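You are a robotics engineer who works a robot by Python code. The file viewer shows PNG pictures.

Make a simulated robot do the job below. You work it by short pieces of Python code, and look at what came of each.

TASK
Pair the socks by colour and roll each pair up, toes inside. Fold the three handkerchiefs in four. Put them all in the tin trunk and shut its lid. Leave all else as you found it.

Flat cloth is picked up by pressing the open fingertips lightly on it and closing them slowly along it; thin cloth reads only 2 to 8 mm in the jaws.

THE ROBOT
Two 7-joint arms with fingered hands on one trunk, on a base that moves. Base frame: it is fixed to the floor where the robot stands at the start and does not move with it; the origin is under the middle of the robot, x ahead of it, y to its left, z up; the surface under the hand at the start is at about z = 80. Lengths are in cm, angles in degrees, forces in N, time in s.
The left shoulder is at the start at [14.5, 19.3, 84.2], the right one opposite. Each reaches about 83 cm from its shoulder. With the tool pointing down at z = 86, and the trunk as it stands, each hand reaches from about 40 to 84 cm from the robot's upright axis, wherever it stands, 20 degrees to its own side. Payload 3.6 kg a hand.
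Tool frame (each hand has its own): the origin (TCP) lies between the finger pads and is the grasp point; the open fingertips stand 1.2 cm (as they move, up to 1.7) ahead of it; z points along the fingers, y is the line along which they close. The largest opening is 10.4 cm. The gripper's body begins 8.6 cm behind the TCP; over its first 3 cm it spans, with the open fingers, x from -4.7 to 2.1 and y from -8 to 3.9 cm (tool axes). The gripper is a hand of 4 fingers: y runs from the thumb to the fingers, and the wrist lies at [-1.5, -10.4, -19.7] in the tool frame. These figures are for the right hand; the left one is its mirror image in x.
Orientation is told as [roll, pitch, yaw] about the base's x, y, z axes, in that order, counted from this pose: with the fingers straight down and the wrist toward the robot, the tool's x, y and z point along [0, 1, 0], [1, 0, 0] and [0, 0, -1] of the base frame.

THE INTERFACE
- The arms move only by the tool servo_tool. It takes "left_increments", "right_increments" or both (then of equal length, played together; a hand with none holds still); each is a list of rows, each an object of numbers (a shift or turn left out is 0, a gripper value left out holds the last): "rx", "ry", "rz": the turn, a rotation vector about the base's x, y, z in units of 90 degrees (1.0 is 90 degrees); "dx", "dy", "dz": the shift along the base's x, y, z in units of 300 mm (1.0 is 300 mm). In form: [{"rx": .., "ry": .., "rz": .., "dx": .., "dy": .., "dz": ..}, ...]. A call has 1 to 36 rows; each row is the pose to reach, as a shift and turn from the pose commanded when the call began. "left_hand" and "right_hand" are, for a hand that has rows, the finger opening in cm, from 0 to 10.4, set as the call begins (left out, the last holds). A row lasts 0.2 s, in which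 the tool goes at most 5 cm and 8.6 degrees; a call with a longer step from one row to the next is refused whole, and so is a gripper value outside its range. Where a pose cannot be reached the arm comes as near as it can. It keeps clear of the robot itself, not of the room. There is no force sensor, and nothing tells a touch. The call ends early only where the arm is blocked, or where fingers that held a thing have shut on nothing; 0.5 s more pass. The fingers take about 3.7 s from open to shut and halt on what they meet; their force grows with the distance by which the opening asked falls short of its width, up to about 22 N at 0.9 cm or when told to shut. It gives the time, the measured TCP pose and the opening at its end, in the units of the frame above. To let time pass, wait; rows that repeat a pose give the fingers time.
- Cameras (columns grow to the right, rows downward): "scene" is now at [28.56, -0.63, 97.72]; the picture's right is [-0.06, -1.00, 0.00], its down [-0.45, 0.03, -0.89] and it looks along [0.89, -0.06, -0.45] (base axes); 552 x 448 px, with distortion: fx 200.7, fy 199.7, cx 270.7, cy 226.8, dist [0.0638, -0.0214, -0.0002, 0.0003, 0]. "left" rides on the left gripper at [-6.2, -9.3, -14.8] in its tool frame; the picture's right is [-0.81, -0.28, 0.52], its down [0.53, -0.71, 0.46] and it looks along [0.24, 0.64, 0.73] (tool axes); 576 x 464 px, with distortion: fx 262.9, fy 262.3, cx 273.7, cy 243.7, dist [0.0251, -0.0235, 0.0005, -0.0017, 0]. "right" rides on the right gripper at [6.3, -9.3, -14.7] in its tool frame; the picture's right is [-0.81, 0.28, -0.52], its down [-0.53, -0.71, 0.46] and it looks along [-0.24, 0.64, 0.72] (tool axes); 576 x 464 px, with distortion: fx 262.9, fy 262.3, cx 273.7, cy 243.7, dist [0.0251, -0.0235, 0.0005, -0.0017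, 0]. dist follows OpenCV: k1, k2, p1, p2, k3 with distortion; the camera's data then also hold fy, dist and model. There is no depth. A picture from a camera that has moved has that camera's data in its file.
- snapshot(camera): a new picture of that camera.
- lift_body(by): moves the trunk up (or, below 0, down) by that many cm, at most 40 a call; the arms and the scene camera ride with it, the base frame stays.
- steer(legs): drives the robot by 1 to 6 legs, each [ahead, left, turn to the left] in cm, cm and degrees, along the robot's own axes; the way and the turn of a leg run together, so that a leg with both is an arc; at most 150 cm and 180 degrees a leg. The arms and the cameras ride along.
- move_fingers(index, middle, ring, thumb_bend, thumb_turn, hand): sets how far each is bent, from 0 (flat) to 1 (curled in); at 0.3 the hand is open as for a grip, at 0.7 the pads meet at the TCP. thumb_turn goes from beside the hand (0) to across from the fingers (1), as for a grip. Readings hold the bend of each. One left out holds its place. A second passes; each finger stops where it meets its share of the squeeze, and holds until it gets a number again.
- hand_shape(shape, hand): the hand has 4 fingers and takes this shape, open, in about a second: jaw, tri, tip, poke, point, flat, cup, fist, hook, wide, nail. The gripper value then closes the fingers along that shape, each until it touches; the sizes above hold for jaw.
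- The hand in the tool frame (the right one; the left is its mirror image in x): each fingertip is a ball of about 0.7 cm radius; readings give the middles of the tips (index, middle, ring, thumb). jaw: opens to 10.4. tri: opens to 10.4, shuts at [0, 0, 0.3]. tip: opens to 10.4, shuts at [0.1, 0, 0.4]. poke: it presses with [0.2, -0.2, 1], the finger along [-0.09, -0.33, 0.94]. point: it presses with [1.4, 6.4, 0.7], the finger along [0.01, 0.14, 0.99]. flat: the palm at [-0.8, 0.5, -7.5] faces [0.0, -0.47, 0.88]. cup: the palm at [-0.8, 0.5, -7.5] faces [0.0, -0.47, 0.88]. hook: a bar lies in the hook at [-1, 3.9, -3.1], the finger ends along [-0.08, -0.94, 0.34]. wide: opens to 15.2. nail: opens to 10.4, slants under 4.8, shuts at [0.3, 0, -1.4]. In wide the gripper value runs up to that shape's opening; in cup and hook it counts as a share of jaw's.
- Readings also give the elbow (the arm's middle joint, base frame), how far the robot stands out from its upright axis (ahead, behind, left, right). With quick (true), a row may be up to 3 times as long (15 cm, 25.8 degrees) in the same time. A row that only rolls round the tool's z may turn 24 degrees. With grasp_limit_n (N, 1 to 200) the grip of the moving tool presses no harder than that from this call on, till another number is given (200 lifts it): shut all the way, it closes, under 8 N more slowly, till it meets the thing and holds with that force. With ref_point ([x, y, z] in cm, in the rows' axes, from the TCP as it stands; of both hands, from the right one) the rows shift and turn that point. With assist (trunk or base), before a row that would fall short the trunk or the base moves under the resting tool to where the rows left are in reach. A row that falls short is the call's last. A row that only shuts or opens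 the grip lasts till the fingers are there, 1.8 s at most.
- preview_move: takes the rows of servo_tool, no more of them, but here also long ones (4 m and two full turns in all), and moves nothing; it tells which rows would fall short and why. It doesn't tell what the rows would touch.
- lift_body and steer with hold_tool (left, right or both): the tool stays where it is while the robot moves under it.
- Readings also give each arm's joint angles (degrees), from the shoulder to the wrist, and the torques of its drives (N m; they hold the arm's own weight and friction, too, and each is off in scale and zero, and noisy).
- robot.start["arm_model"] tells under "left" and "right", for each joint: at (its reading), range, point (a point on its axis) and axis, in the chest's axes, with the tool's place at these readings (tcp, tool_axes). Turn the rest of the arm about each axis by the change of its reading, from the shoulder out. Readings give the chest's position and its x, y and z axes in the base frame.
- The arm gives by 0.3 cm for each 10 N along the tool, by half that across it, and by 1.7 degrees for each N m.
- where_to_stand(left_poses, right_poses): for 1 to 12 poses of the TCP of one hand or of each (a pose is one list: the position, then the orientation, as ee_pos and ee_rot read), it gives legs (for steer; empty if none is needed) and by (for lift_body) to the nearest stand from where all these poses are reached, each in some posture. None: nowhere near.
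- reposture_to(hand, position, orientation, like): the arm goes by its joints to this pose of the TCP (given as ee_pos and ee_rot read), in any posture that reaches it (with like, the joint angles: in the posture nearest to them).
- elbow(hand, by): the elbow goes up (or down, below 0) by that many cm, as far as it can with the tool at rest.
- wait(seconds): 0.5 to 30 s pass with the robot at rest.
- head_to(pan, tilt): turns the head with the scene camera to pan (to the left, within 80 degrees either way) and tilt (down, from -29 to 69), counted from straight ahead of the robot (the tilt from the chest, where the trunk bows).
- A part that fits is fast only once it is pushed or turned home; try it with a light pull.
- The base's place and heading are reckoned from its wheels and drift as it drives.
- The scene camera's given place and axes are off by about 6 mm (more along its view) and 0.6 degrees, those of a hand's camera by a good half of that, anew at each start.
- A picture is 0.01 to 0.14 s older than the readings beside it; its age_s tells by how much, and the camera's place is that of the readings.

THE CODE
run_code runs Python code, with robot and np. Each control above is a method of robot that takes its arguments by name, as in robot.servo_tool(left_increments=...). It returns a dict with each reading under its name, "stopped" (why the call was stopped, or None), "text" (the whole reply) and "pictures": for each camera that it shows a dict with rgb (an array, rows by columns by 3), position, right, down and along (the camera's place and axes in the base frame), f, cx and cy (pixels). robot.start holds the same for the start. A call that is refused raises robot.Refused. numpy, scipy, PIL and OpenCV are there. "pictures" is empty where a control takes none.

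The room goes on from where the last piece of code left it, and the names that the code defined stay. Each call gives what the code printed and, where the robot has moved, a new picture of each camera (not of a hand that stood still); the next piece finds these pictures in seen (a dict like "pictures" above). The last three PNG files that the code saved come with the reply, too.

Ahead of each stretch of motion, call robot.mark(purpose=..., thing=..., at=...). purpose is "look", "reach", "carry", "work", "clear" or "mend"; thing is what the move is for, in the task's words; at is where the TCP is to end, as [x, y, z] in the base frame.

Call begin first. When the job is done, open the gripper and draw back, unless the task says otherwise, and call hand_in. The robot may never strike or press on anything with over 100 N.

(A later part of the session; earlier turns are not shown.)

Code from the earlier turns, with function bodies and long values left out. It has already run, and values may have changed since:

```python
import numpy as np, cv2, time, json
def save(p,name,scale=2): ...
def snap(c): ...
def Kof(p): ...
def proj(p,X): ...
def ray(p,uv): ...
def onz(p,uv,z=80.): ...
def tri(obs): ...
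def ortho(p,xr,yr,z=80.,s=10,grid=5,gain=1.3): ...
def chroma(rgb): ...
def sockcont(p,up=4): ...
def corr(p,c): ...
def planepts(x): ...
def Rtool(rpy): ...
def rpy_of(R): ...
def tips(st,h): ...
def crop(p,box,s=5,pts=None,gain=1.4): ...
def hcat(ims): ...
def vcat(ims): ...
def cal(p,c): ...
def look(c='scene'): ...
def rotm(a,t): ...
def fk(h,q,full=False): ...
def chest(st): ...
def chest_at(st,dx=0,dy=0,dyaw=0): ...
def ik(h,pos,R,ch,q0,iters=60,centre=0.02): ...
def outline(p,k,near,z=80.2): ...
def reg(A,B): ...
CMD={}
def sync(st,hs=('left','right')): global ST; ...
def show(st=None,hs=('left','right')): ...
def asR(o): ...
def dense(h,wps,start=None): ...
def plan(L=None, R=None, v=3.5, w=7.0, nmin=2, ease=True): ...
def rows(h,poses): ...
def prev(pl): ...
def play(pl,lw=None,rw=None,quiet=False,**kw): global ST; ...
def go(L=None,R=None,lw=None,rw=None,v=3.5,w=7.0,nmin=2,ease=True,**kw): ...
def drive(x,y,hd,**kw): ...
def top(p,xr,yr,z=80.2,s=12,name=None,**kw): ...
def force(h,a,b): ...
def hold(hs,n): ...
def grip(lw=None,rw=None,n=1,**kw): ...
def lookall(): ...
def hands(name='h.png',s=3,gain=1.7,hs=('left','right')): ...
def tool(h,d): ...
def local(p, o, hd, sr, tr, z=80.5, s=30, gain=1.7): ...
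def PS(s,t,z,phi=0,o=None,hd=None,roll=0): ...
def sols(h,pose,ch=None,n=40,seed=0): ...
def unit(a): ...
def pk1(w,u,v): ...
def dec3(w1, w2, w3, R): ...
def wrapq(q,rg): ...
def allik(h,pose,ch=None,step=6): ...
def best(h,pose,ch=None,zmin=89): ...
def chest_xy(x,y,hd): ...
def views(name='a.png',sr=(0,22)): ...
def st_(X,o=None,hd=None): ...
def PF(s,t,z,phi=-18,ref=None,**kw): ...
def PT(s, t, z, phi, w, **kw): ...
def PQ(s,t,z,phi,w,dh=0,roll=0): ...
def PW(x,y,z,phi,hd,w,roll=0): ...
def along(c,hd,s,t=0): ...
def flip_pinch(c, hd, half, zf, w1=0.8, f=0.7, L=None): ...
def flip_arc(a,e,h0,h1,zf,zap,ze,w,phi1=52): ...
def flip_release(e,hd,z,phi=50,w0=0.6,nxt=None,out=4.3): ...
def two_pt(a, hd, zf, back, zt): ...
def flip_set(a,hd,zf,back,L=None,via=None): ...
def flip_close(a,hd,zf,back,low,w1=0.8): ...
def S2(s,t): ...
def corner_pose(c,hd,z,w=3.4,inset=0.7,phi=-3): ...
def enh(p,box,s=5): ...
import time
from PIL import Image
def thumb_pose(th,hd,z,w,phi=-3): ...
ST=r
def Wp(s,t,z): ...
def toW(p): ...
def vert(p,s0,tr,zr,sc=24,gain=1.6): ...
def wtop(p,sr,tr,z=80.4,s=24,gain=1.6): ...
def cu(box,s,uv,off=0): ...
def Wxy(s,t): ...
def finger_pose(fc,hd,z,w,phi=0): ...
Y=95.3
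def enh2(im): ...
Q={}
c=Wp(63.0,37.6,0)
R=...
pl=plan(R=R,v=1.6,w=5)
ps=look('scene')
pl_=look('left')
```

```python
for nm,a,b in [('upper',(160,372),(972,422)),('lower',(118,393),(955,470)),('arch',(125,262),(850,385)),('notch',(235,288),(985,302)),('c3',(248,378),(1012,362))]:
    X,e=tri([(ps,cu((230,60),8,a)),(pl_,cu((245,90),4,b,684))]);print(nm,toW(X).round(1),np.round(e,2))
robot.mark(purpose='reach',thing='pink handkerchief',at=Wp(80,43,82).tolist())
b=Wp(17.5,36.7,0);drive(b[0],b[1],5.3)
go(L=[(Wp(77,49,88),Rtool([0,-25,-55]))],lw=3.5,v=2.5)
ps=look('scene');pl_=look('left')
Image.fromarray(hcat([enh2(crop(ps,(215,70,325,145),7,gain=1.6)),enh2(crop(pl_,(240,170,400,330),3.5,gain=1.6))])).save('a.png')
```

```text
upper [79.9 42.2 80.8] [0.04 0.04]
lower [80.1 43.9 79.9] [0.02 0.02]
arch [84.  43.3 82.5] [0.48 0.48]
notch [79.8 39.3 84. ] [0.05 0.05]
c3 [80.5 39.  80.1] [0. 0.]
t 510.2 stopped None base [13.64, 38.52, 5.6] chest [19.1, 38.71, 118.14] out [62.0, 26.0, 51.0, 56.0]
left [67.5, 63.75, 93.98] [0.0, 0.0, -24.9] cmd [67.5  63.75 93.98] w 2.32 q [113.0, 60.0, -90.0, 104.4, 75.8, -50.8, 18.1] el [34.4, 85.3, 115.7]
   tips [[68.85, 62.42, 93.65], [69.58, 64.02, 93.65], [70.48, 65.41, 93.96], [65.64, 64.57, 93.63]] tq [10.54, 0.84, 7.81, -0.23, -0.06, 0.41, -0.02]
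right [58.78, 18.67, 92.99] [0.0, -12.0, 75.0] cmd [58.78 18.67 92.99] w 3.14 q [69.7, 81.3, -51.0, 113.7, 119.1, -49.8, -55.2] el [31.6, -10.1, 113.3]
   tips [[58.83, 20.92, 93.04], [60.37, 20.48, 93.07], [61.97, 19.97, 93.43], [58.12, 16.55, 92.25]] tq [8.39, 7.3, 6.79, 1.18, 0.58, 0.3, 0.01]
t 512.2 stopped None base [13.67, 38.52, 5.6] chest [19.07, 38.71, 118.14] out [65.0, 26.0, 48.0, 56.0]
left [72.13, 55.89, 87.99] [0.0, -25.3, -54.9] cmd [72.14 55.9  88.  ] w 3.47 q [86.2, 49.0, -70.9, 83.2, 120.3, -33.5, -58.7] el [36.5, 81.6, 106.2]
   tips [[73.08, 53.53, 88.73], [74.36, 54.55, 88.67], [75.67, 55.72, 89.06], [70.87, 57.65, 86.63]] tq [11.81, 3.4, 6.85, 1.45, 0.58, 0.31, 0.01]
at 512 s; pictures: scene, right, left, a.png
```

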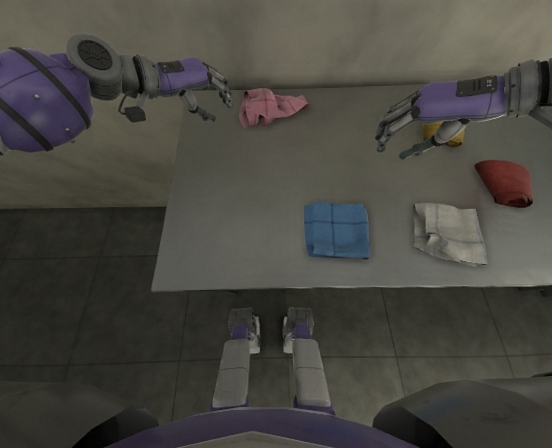

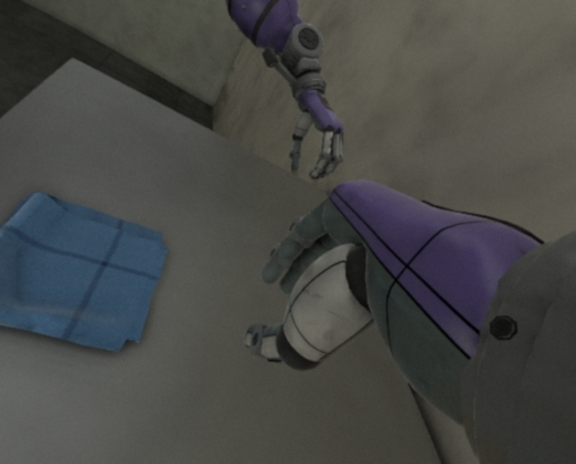

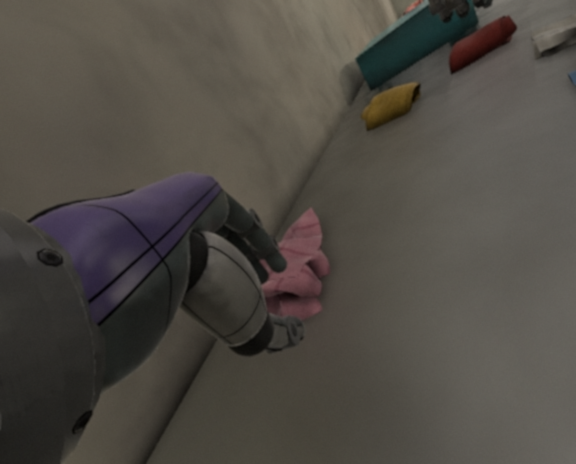

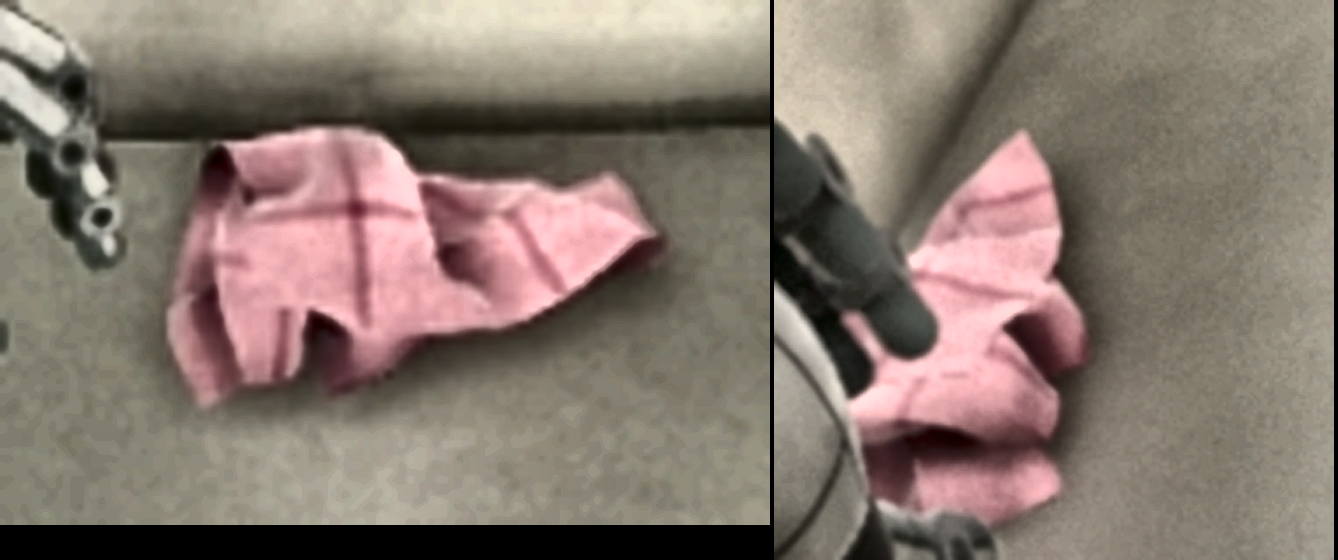

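```python
for nm,a,b in [('upper',(245,384),(1052,440)),('lower',(203,408),(1058,492)),('archline',(217,262),(900,425)),('notch',(308,313),(1003,322)),('c3',(335,395),(1065,368)),('nearline',(283,378),(1057,402))]:
    X,e=tri([(ps,cu((215,70),7,a)),(pl_,cu((240,170),3.5,b,774))]);print(nm,toW(X).round(1),np.round(e,2))
# edge of the arch: intersect left-camera rays with vertical planes through scene rays
ed=[(245,384),(232,355),(224,325),(217,295),(216,262)]
cur=np.array([cu((240,170),3.5,b,774) for b in [(1052,440),(1020,446),(990,443),(960,430),(935,425),(900,430),(870,440)]])
for a in ed:
    uv=cu((215,70),7,a);zs=np.linspace(80,85,101);Xs=np.array([onz(ps,[uv],z)[0] for z in zs]);P=proj(pl_,Xs)
    fine=np.concatenate([np.linspace(cur[i],cur[i+1],20) for i in range(len(cur)-1)])
    d=np.linalg.norm(P[:,None]-fine[None],axis=2).min(1);print(toW(Xs[d.argmin()]).round(1),d.min().round(1))
Image.fromarray(hcat([wtop(p_,(76,92),(34,50),z=81,s=36,gain=1.9) for p_ in(ps,pl_)])).save('c.png')
```

```text
upper [80.3 42.4 80.6] [0.07 0.07]
lower [79.6 44.1 80.2] [0.05 0.05]
archline [84.  43.3 83. ] [0.02 0.02]
notch [81.3 39.7 83.2] [0.06 0.06]
c3 [81.  38.7 79.8] [0.27 0.27]
nearline [80.6 40.8 80.6] [0.07 0.07]
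[80.5 42.4 80.5] 0.2
[81.3 42.9 81.1] 0.1
[82.  43.1 81.9] 0.3
[82.6 43.3 82.7] 0.2
[84.1 43.4 82.9] 0.2
at 512 s; pictures: c.png
```

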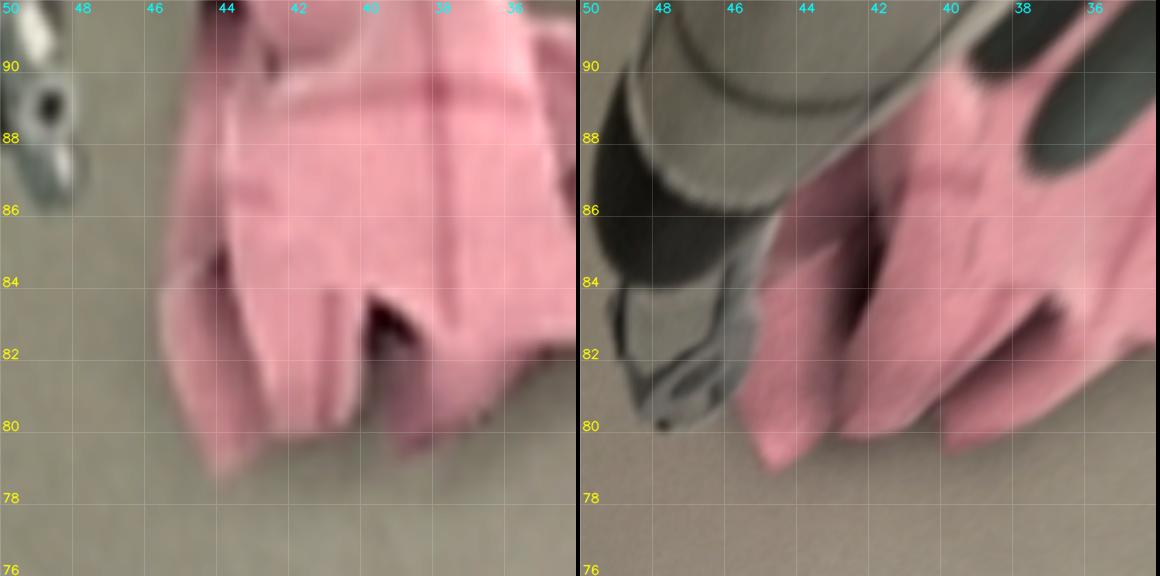

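```python
Rg=Rtool([0,-38,-66])
tipc=Wp(82.9,41.5,82.75);G=tipc-Rg@np.array([0,0,.4])
L=[(G+Wp(-1.5,4.5,1.0),Rg),(G+Wp(-0.6,2.0,0.1),Rg),(G,Rg)]
pl=plan(L=L,v=1.5,w=5)
if prev(pl): play(pl,lw=3.6)
print(toW(tips(ST,'left')).round(1))
ps=look('scene');pl_=look('left')
Image.fromarray(hcat([crop(ps,(200,70,310,150),6,gain=1.8),crop(pl_,(200,200,440,420),2.6,gain=1.8)])).save('a.png')
```

```text
10 rows: every row is in reach
left fingertips at the last pose, as now bent (base frame): [[78.9, 46.9, 84.3], [80.4, 47.7, 84.3], [81.9, 48.5, 84.6], [77.8, 50.8, 81.3]]
t 514.7 stopped None base [13.67, 38.52, 5.6] chest [19.07, 38.7, 118.14] out [70.0, 26.0, 34.0, 56.0]
left [78.59, 49.21, 83.1] [-0.1, -38.0, -65.8] cmd [78.61 49.21 83.07] w 3.57 q [83.6, 17.8, -53.8, 32.5, 134.2, -59.9, -99.2] el [44.2, 67.8, 101.5]
   tips [[78.98, 46.92, 84.36], [80.43, 47.67, 84.34], [81.92, 48.42, 84.66], [77.8, 50.87, 81.25]] tq [13.71, 1.57, 3.61, 2.35, 1.22, -0.14, 0.03]
[[83.  39.4 84.4]
 [84.5 40.  84.3]
 [86.  40.6 84.7]
 [82.2 43.5 81.2]]
at 515 s; pictures: scene, left, a.png
```

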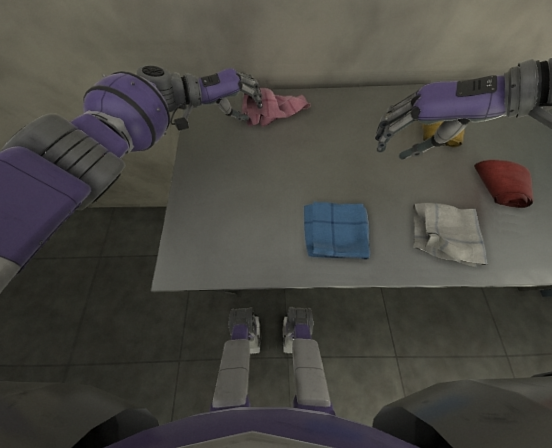

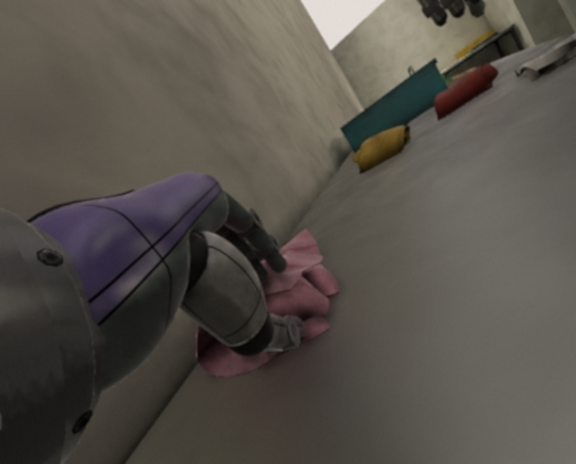

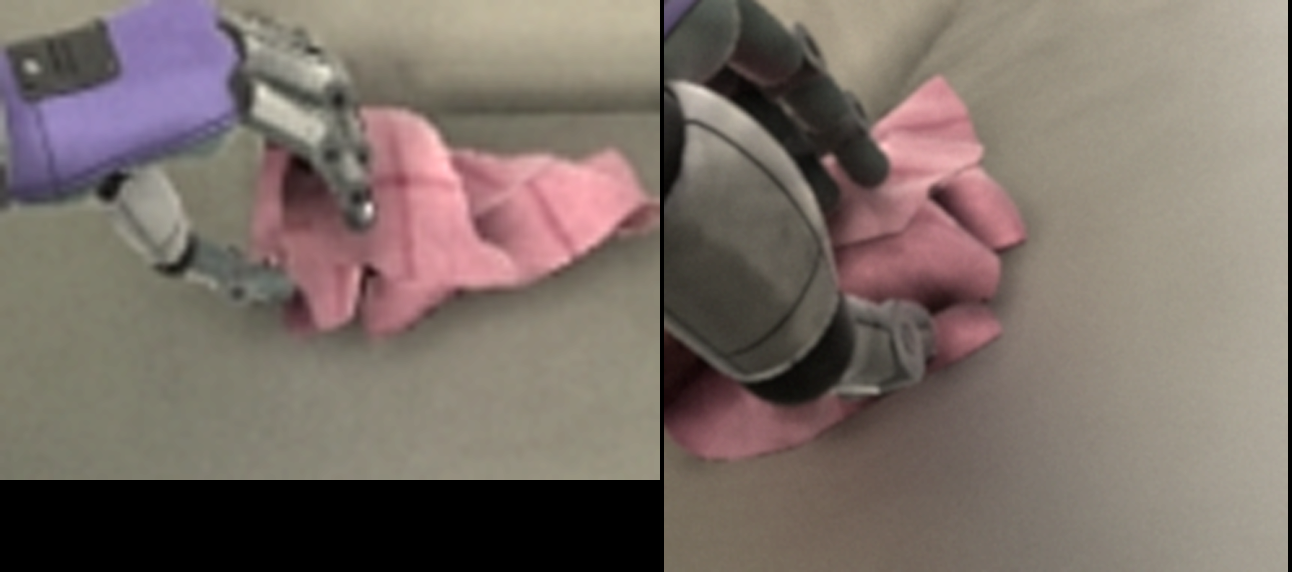

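```python
Image.fromarray(hcat([enh2(crop(ps,(235,80,295,135),11,gain=1.8)),enh2(crop(pl_,(255,220,355,345),5,gain=1.8))])).save('a.png')
```

```text
at 515 s; pictures: a.png
```

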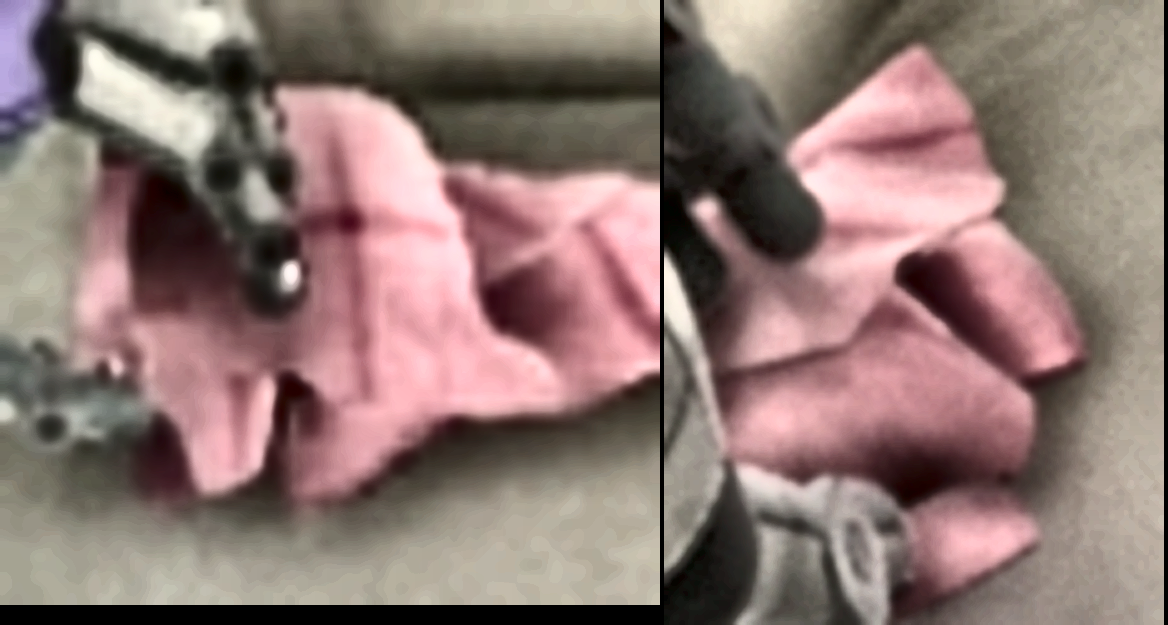

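```python
p=CMD['left'][0]
L=[(p+Wp(-1.2,3.5,0.6),None),(p+Wp(-6,8,7),Rtool([-25,-25,-30])),(Wp(68,53,97.5),Rtool([-66,0,20]))]
R=[(Wp(63,14,93),Rtool([0,-14,70])),(Wp(72,16,91.5),Rtool([0,-20,60])),(Wp(80,19,88),Rtool([0,-25,50]))]
pl=plan(L=L,R=R,v=2.5,w=7)
if prev(pl):
    robot.mark(purpose='reach',thing='pink handkerchief',at=Wp(86,27,82).tolist())
    play(pl,rw=3.6)
ps=look('scene');pr=look('right')
Image.fromarray(hcat([enh2(crop(ps,(260,80,330,135),10,gain=1.8)),enh2(crop(pr,(150,180,310,340),4,gain=1.8))])).save('a.png')
```

```text
18 rows: every row is in reach
left fingertips at the last pose, as now bent (base frame): [[65.3, 59.3, 97.9], [65.1, 60.0, 96.4], [64.8, 61.0, 95.0], [60.4, 57.9, 97.4]]
right fingertips at the last pose, as now bent (base frame): [[78.8, 28.4, 88.6], [80.1, 27.3, 88.6], [81.2, 26.1, 88.9], [76.6, 24.8, 86.8]]
t 518.8 stopped None base [13.67, 38.52, 5.6] chest [19.09, 38.7, 118.06] out [68.0, 26.0, 56.0, 50.0]
left [62.8, 59.07, 97.51] [-66.1, 0.3, 20.4] cmd [62.81 59.05 97.5 ] w 3.57 q [117.5, 77.6, -116.3, 122.8, 152.0, 12.0, 2.3] el [25.2, 88.7, 115.8]
   tips [[65.4, 59.41, 97.87], [65.06, 60.02, 96.4], [64.86, 60.96, 95.0], [60.48, 57.87, 97.43]] tq [7.19, 0.09, 6.71, 0.43, -0.25, 0.05, -0.09]
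right [77.9, 26.26, 87.96] [-0.1, -24.8, 50.0] cmd [77.9  26.31 88.  ] w 3.64 q [75.9, 51.2, -55.5, 85.0, 97.1, -30.7, -36.7] el [41.9, -1.3, 104.0]
   tips [[79.06, 28.49, 88.71], [80.26, 27.46, 88.71], [81.47, 26.22, 88.99], [76.44, 24.54, 86.54]] tq [14.51, 5.08, 6.64, 3.22, 0.28, 0.81, 0.06]
at 519 s; pictures: scene, right, left, a.png
```

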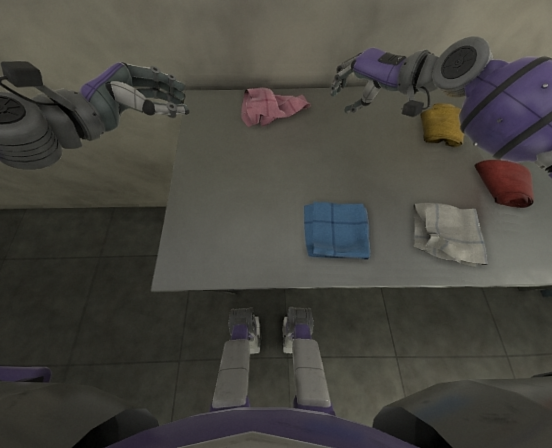

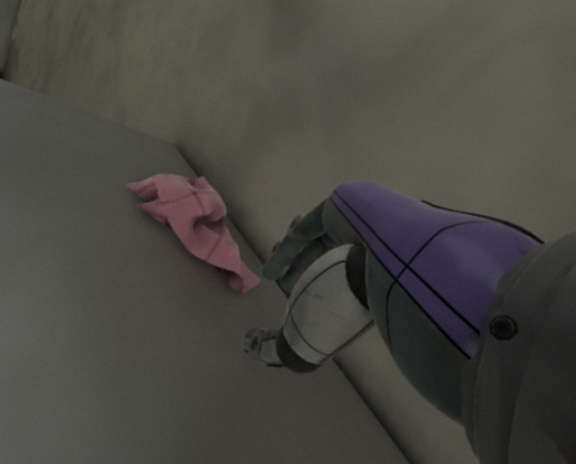

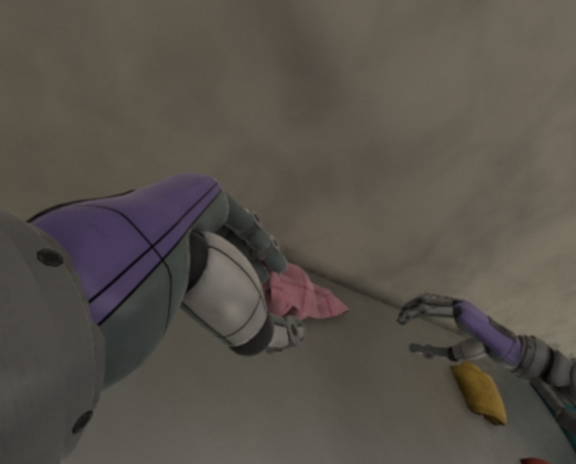

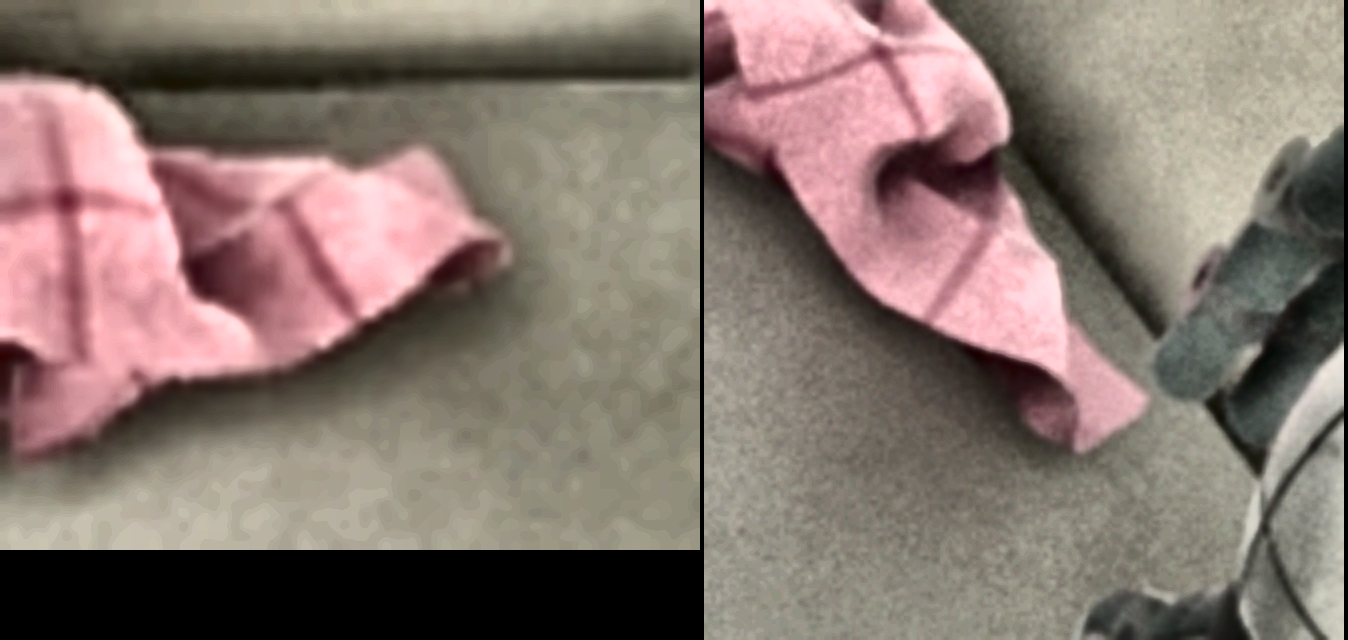

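```python
for nm,a,b in [('line end',(358,318),(930,320)),('curl top',(490,237),(1068,385)),('flat far',(430,147),(1148,402)),('flat near',(512,255),(1078,450)),('under',(462,292),(1025,420))]:
    X,e=tri([(ps,cu((260,80),10,a)),(pr,cu((150,180),4,b,704))]);print(nm,toW(X).round(1),np.round(e,2))
def edge3d(pa,A,pb,B,zr=(79.8,86)):
    B=np.array(B);fine=np.concatenate([np.linspace(B[i],B[i+1],20) for i in range(len(B)-1)]);out=[]
    for uv in A:
        zs=np.linspace(*zr,125);Xs=np.array([onz(pa,[uv],z)[0] for z in zs]);P=proj(pb,Xs)
        d=np.linalg.norm(P[:,None]-fine[None],axis=2).min(1);out.append(Xs[d.argmin()]);print(toW(out[-1]).round(1),d.min().round(1))
    return out
_=edge3d(ps,[cu((260,80),10,a) for a in[(358,318),(400,292),(440,260),(470,240)]],pr,[cu((150,180),4,b,704) for b in[(880,300),(930,320),(980,347),(1030,362),(1065,382),(1078,410)]])
```

```text
line end [84.4 29.2 81.2] [0.02 0.02]
curl top [86.  25.6 82.5] [0.15 0.15]
flat far [92.5 26.6 80.2] [0. 0.]
flat near [87.1 24.6 80.9] [0.03 0.03]
under [86.3 26.  80.5] [0.09 0.09]
[84.3 29.2 81.2] 0.1
[84.7 28.1 81.7] 0.2
[85.3 27.  82.2] 0.1
[85.6 26.2 82.6] 0.1
at 519 s; pictures: none, as the robot has not moved
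```

```python
Rg=Rtool([0,-36,47])
tipc=Wp(86.5,27.3,82.25);G=tipc-Rg@np.array([0,0,.4])
R=[(G+Wp(-3,-2.6,1.2),Rg),(G+Wp(-1.4,-1.2,0.1),Rg),(G,Rg)]
pl=plan(R=R,v=1.4,w=5)
if prev(pl): play(pl,rw=2.6)
print(toW(tips(ST,'right')).round(1))
ps=look('scene');pr=look('right')
Image.fromarray(hcat([crop(ps,(260,70,360,140),6,gain=1.8),crop(pr,(160,200,380,420),2.6,gain=1.8)])).save('a.png')
```

```text
11 rows: every row is in reach
right fingertips at the last pose, as now bent (base frame): [[84.5, 37.1, 83.7], [85.7, 35.9, 83.7], [86.7, 34.7, 84.1], [82.1, 33.6, 80.8]]
t 521.4 stopped None base [13.67, 38.52, 5.6] chest [19.09, 38.71, 118.06] out [74.0, 26.0, 56.0, 40.0]
right [83.43, 35.05, 82.57] [0.0, -35.9, 47.3] cmd [83.45 35.   82.57] w 2.58 q [69.6, 28.1, -44.8, 63.2, 105.7, -24.0, -63.8] el [44.4, 8.9, 97.2]
   tips [[84.29, 36.78, 83.43], [85.56, 35.74, 83.4], [86.54, 34.5, 83.71], [82.35, 34.02, 81.18]] tq [16.97, 2.55, 4.64, 5.28, 0.36, 0.47, 0.09]
[[87.3 28.8 83.4]
 [88.5 27.7 83.4]
 [89.4 26.4 83.7]
 [85.1 26.3 81.2]]
at 521 s; pictures: scene, right, a.png
```

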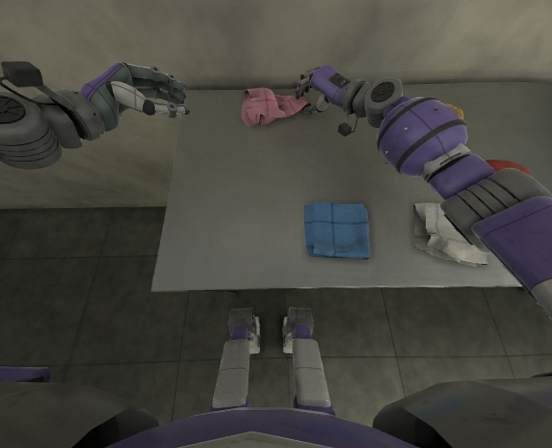

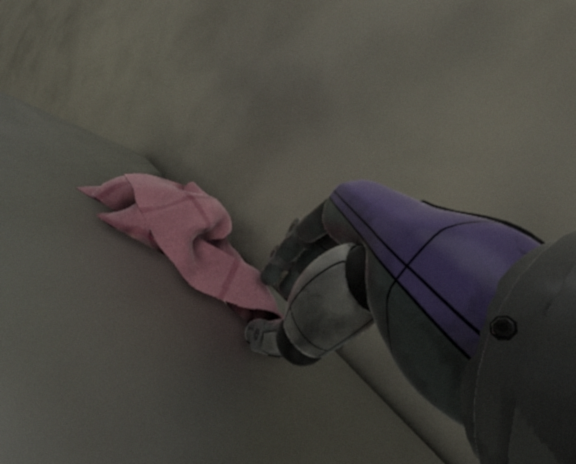

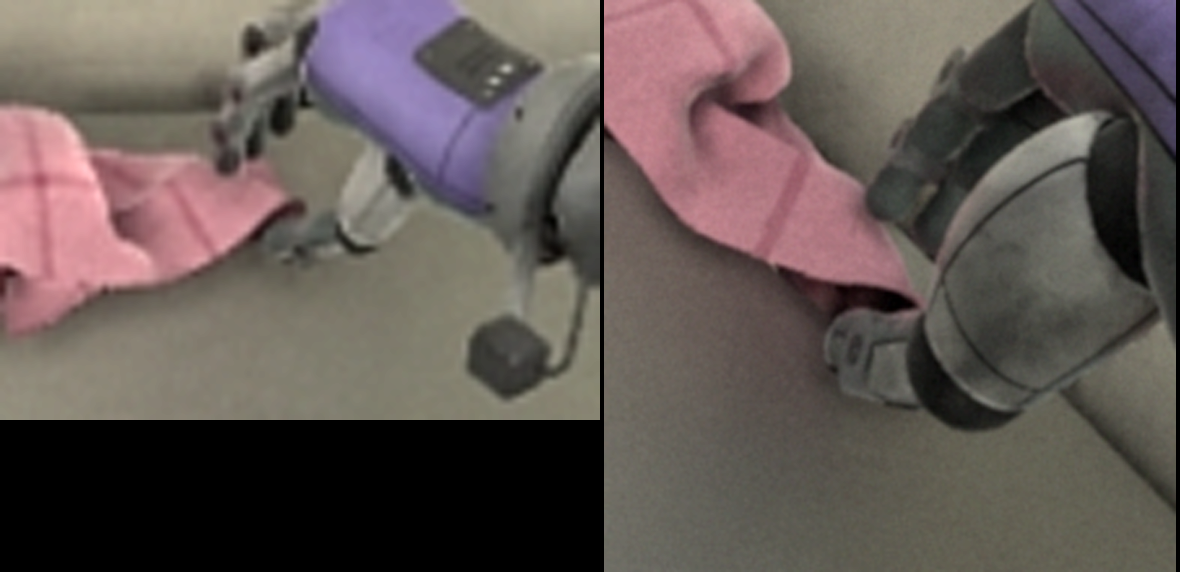

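```python
go(R=[(G+Wp(0.55,0.45,-0.15),Rg)],nmin=2,quiet=True)
grip(rw=0,n=2,grasp_limit_n=10)
robot.mark(purpose='work',thing='pink handkerchief',at=Wp(72,34,115).tolist())
p=CMD['right'][0]
go(R=[(p+Wp(-0.2,0,1.5),None),(p+Wp(-2,0.8,7),Rtool([0,-32,47]))],v=1.4,quiet=True)
Image.fromarray(hcat([crop(look('scene'),(230,50,360,140),5,gain=1.8),crop(look('right'),(160,200,380,420),2.6,gain=1.8)])).save('a.png')
```

```text
t 524.4 stopped None base [13.67, 38.52, 5.6] chest [19.08, 38.71, 118.06] out [73.0, 26.0, 56.0, 39.0]
right [83.91, 35.48, 82.43] [-0.1, -35.9, 47.3] cmd [83.95 35.5  82.42] w 0.0 q [70.2, 26.6, -44.3, 61.1, 105.9, -24.5, -65.2] el [44.7, 9.6, 97.2]
   tips [[83.95, 36.42, 82.31], [85.01, 34.96, 82.17], [85.85, 33.65, 82.4], [83.78, 35.28, 81.77]] tq [16.86, 1.93, 4.67, 4.98, 0.42, 0.38, 0.04]
at 526 s; pictures: scene, right, a.png
```

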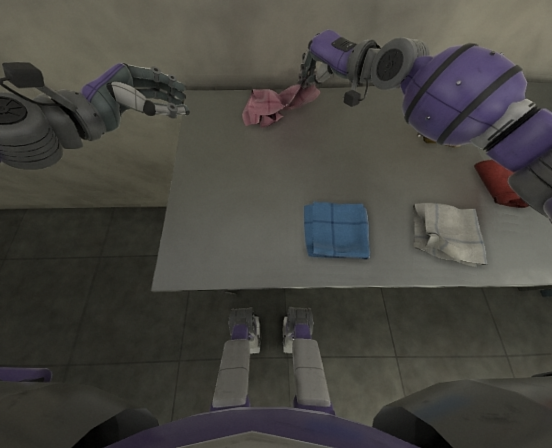

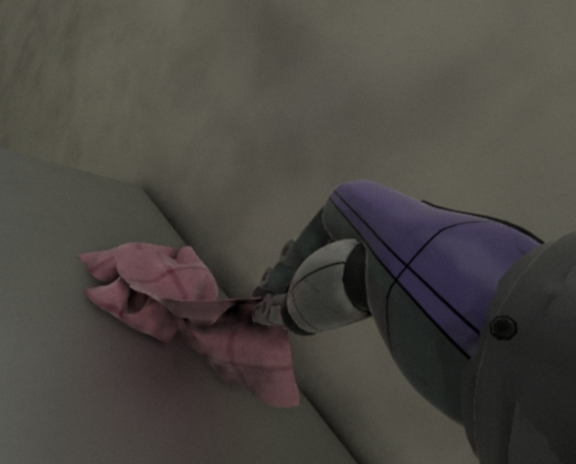

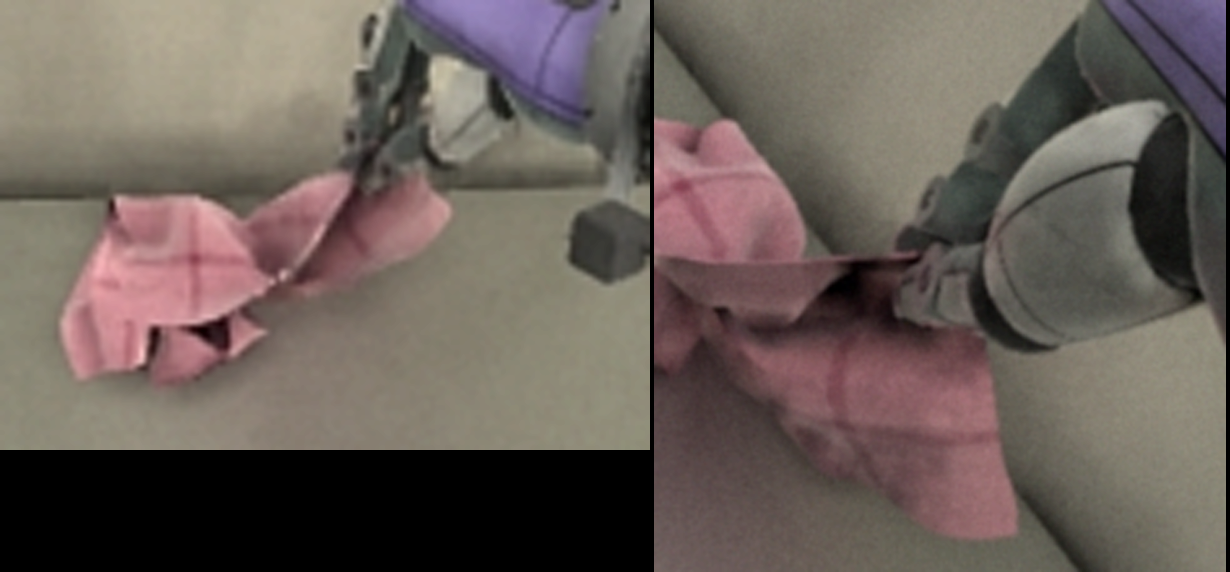

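```python
R=[(Wp(80,31,102),Rtool([-5,-25,48])),(Wp(73,34,115),Rtool([-15,-18,50]))]
pl=plan(R=R,v=2.4,w=6)
if prev(pl): play(pl)
time.sleep(1.5)
ps=look('scene');pl_=look('left');pr=look('right')
Image.fromarray(hcat([enh2(crop(ps,(230,0,340,170),4.6,gain=1.6)),enh2(crop(pl_,(300,200,576,464),3,gain=1.5))])).save('s.png')
Image.fromarray(enh2(crop(pr,(0,220,330,464),3,gain=1.5))).save('b.png')
```

```text
15 rows: every row is in reach
right fingertips at the last pose, as now bent (base frame): [[69.5, 41.3, 114.5], [70.6, 40.0, 114.9], [71.3, 38.8, 115.7], [69.2, 40.1, 114.4]]
t 529.9 stopped None base [13.67, 38.52, 5.6] chest [19.04, 38.71, 118.23] out [59.0, 26.0, 56.0, 43.0]
right [69.48, 40.56, 114.99] [-15.0, -17.8, 50.0] cmd [ 69.55  40.6  115.  ] w 0.0 q [113.8, 36.8, -59.8, 113.5, 58.9, -75.4, 26.0] el [50.7, 5.7, 116.9]
   tips [[69.52, 41.24, 114.46], [70.53, 39.9, 114.93], [71.3, 38.71, 115.63], [69.3, 40.13, 114.46]] tq [15.64, -0.76, 6.78, -0.51, -0.42, 0.63, -0.05]
at 532 s; pictures: scene, right, s.png, b.png
```

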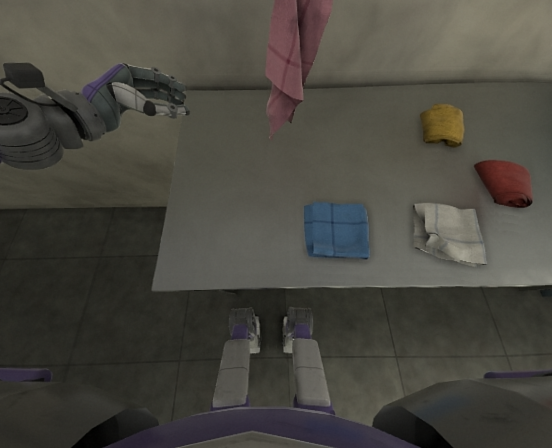

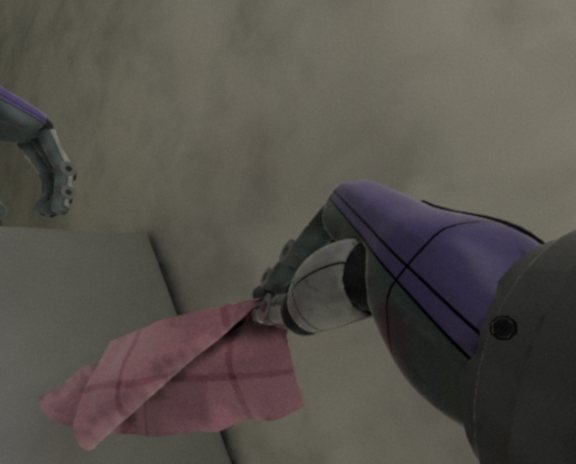

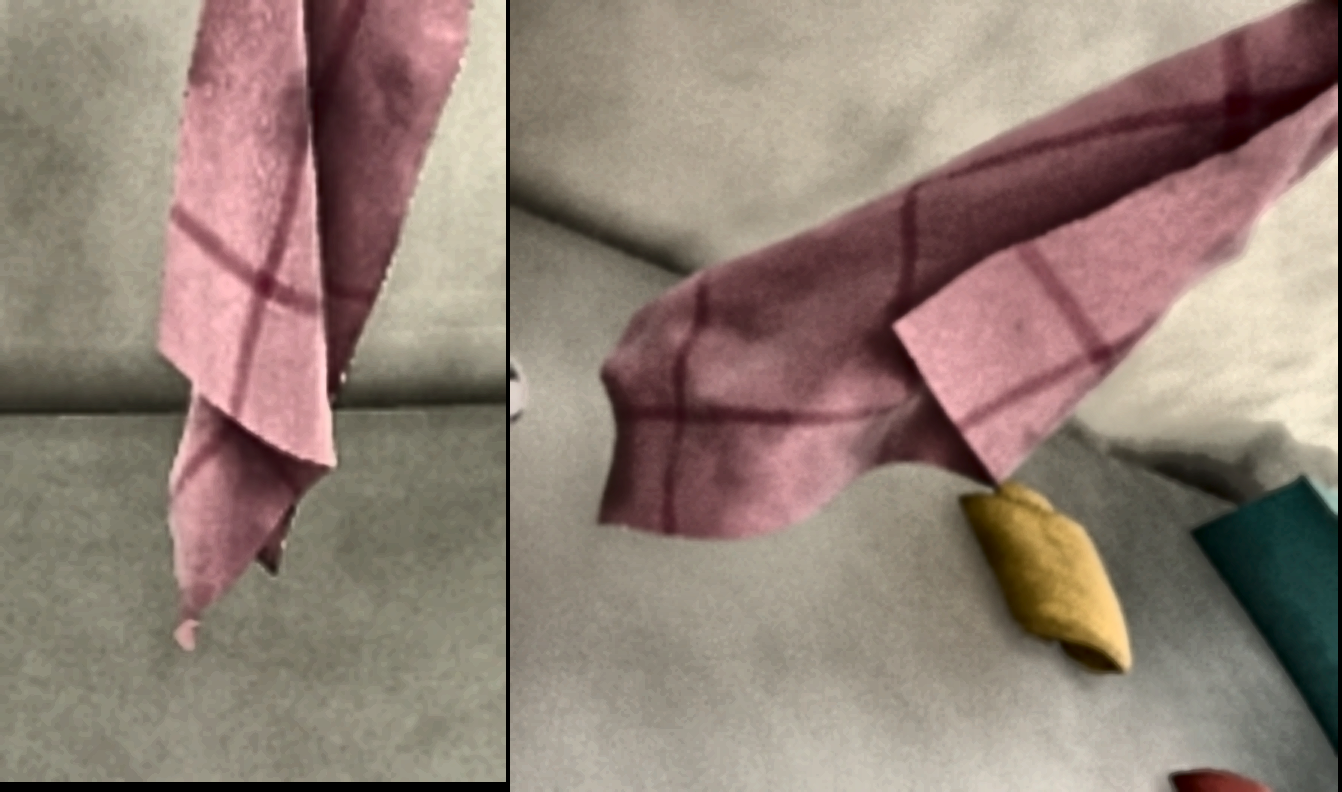

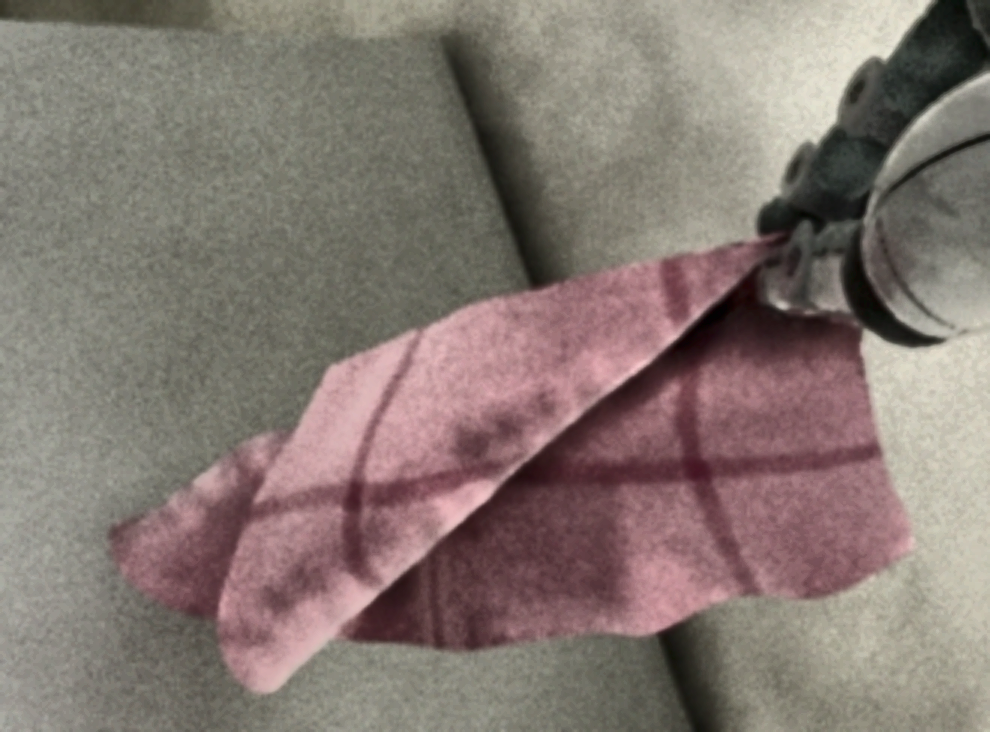

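```python
for nm,a,b,c_ in [('corner',(160,352),(893,325),(330,365)),('cross',(265,285),(1103,352),(355,497)),('edge4',(173,210),(1025,245),(420,330)),('bot4',(238,415),(962,425),(250,515))]:
    X,e=tri([(ps,cu((230,0),4.6,a)),(pl_,cu((300,200),3,b,510)),(pr,cu((0,220),3,c_))]);Q[nm]=X;print(nm,toW(X).round(1),np.round(e,2),'dist',np.linalg.norm(X-CMD['right'][0]).round(1))
un=lambda v:v/np.linalg.norm(v)
e_up=un(Q['edge4']-Q['corner']);e_in=un(Q['bot4']-Q['corner']);nrm=un(np.cross(e_up,e_in))
print(toW(e_up).round(2),toW(e_in).round(2),toW(nrm).round(2))
```

```text
corner [70.7 37.4 99.9] [0.18 0.1  0.16] dist 15.6
cross [ 68.8  33.6 103.3] [0.22 0.12 0.14] dist 12.4
edge4 [ 70.9  36.8 104.3] [0.14 0.07 0.09] dist 11.3
bot4 [68.5 34.4 99. ] [0.12 0.06 0.07] dist 16.6
[ 0.03 -0.14  0.99] [-0.58 -0.78 -0.24] [ 0.81 -0.57 -0.11]
at 532 s; pictures: none, as the robot has not moved
```

```python
Rg=Rtool([-73,0,-12])
tipc=Q['corner']+1.9*e_up+2.0*e_in;G=tipc-Rg@np.array([0,0,.4]);print(toW(G))
L=[(G+Wp(2.2,7,0.3),Rg),(G+Wp(1.4,2.9,0.3),Rg),(G,Rg)]
pl=plan(L=L,v=1.8,w=6)
if prev(pl):
    robot.mark(purpose='reach',thing='pink handkerchief',at=G.tolist())
    play(pl,lw=3.4,grasp_limit_n=200)
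ims=[crop(look('left'),(180,200,400,420),3,gain=1.7),crop(look('scene'),(210,10,320,120),6,gain=1.7)]
Image.fromarray(hcat(ims)).save('h.png')
```

```text
[ 69.76257364  35.93524414 101.44386811]
13 rows: every row is in reach
left fingertips at the last pose, as now bent (base frame): [[68.4, 41.2, 101.9], [68.5, 41.6, 100.3], [68.8, 42.5, 98.8], [63.5, 42.5, 101.4]]
t 536.3 stopped None base [13.67, 38.52, 5.6] chest [19.06, 38.7, 118.19] out [59.0, 26.0, 48.0, 43.0]
left [66.09, 42.21, 101.45] [-72.8, 0.2, -12.1] cmd [ 66.14  42.23 101.44] w 3.44 q [92.5, 48.6, -76.6, 100.5, 131.7, -21.8, 17.9] el [37.6, 81.5, 108.1]
   tips [[68.35, 41.21, 101.93], [68.41, 41.65, 100.19], [68.72, 42.58, 98.74], [63.56, 42.43, 101.36]] tq [11.32, 2.19, 8.16, 1.33, 0.39, 0.35, 0.02]
at 537 s; pictures: scene, left, h.png
```

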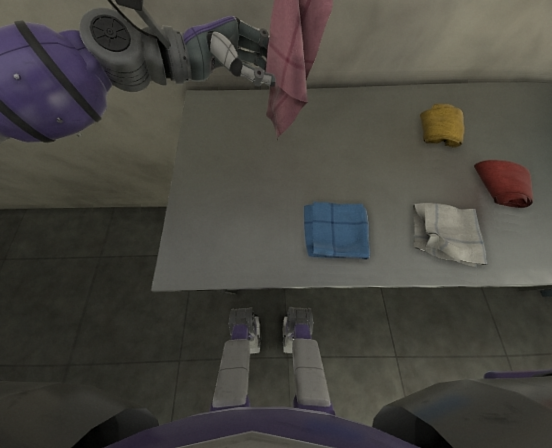

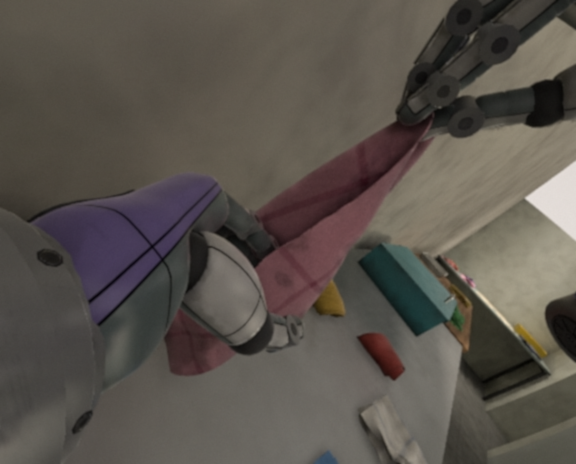

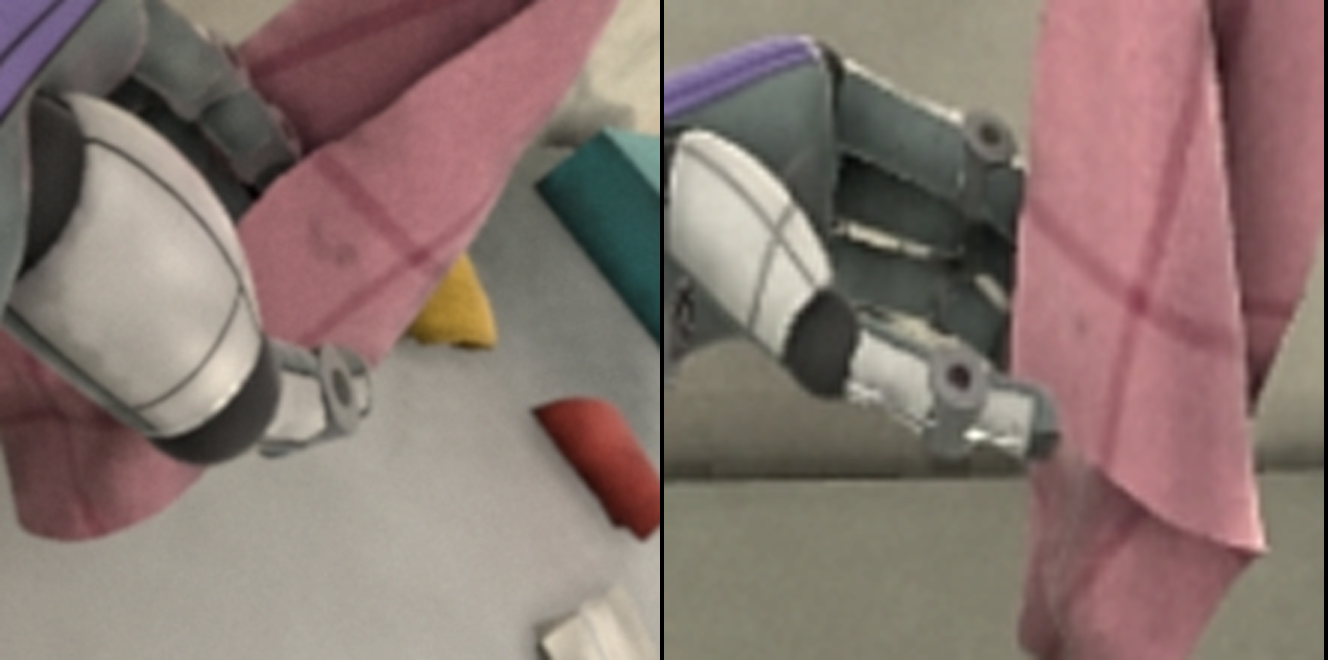

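```python
grip(lw=0,n=3,grasp_limit_n=12,quiet=True)
L=[(Wp(71,40.5,106),Rtool([-52,-4,-22])),(Wp(72,42,112.5),Rtool([-30,-8,-35]))]
R=[(Wp(72,31.5,114),Rtool([0,-16,44])),(Wp(71,29.5,110),Rtool([15,-14,36]))]
pl=plan(L=L,R=R,v=2.2,w=7)
print([round(float(np.linalg.norm(a[0]-b_[0])),1) for a,b_ in zip(pl['left'],pl['right'])])
if prev(pl):
    robot.mark(purpose='work',thing='pink handkerchief',at=Wp(74,39,115).tolist())
    play(pl,quiet=True)
    grip(rw=3.6,n=1,grasp_limit_n=200,quiet=True)
    L=[(Wp(72.5,41.5,114),Rtool([-10,-12,-55])),(Wp(74,39,115),Rtool([18,-15,-97]))]
    R=[(Wp(69.5,22.5,108),Rtool([32,-8,18])),(Wp(67.5,20.5,98),Rtool([64,0,-15]))]
    pl=plan(L=L,R=R,v=2.4,w=7)
    if prev(pl): play(pl)
time.sleep(1.5)
ps=look('scene');pl_=look('left');pr=look('right')
Image.fromarray(hcat([enh2(crop(ps,(220,0,330,170),4.6,gain=1.6)),enh2(crop(pr,(0,200,276,464),3,gain=1.5))])).save('s.png')
Image.fromarray(enh2(crop(pl_,(246,220,576,464),3,gain=1.5))).save('b.png')
```

```text
[13.8, 13.3, 12.7, 12.2, 11.8, 11.6, 11.9, 12.4, 12.8]
9 rows: every row is in reach
left fingertips at the last pose, as now bent (base frame): [[67.7, 48.0, 112.4], [68.2, 48.9, 111.7], [69.3, 50.3, 111.2], [66.9, 49.0, 111.9]]
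right fingertips at the last pose, as now bent (base frame): [[67.9, 36.8, 109.8], [68.8, 35.4, 109.3], [69.6, 33.9, 109.3], [67.4, 35.7, 109.5]]
13 rows: every row is in reach
left fingertips at the last pose, as now bent (base frame): [[69.8, 45.4, 114.6], [71.1, 45.5, 115.0], [72.7, 45.6, 115.9], [70.4, 46.5, 114.5]]
right fingertips at the last pose, as now bent (base frame): [[67.8, 26.6, 98.4], [67.6, 25.9, 96.8], [67.4, 24.9, 95.6], [62.8, 27.6, 97.9]]
t 547.8 stopped None base [13.67, 38.52, 5.6] chest [19.08, 38.71, 118.13] out [61.0, 26.0, 42.0, 56.0]
left [70.07, 45.66, 115.04] [18.0, -15.2, -96.8] cmd [ 70.08  45.67 115.  ] w 0.0 q [119.7, 33.3, -66.7, 78.3, 120.5, -70.5, -60.1] el [44.9, 75.5, 119.2]
   tips [[69.87, 45.49, 114.77], [71.06, 45.52, 114.94], [72.8, 45.56, 115.85], [70.55, 46.53, 114.36]] tq [13.64, -0.19, 7.48, 0.14, 0.8, 0.34, 0.08]
right [65.28, 26.66, 98.06] [64.1, -0.1, -15.0] cmd [65.32 26.65 98.  ] w 3.58 q [43.0, 74.2, -33.1, 128.9, 24.6, -23.5, 119.8] el [30.5, -9.3, 108.2]
   tips [[67.89, 26.59, 98.46], [67.71, 25.87, 96.85], [67.43, 24.84, 95.66], [62.83, 27.6, 97.96]] tq [7.39, 8.77, 6.52, 2.95, -0.3, 0.54, 0.02]
at 550 s; pictures: scene, right, left, s.png, b.png
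```

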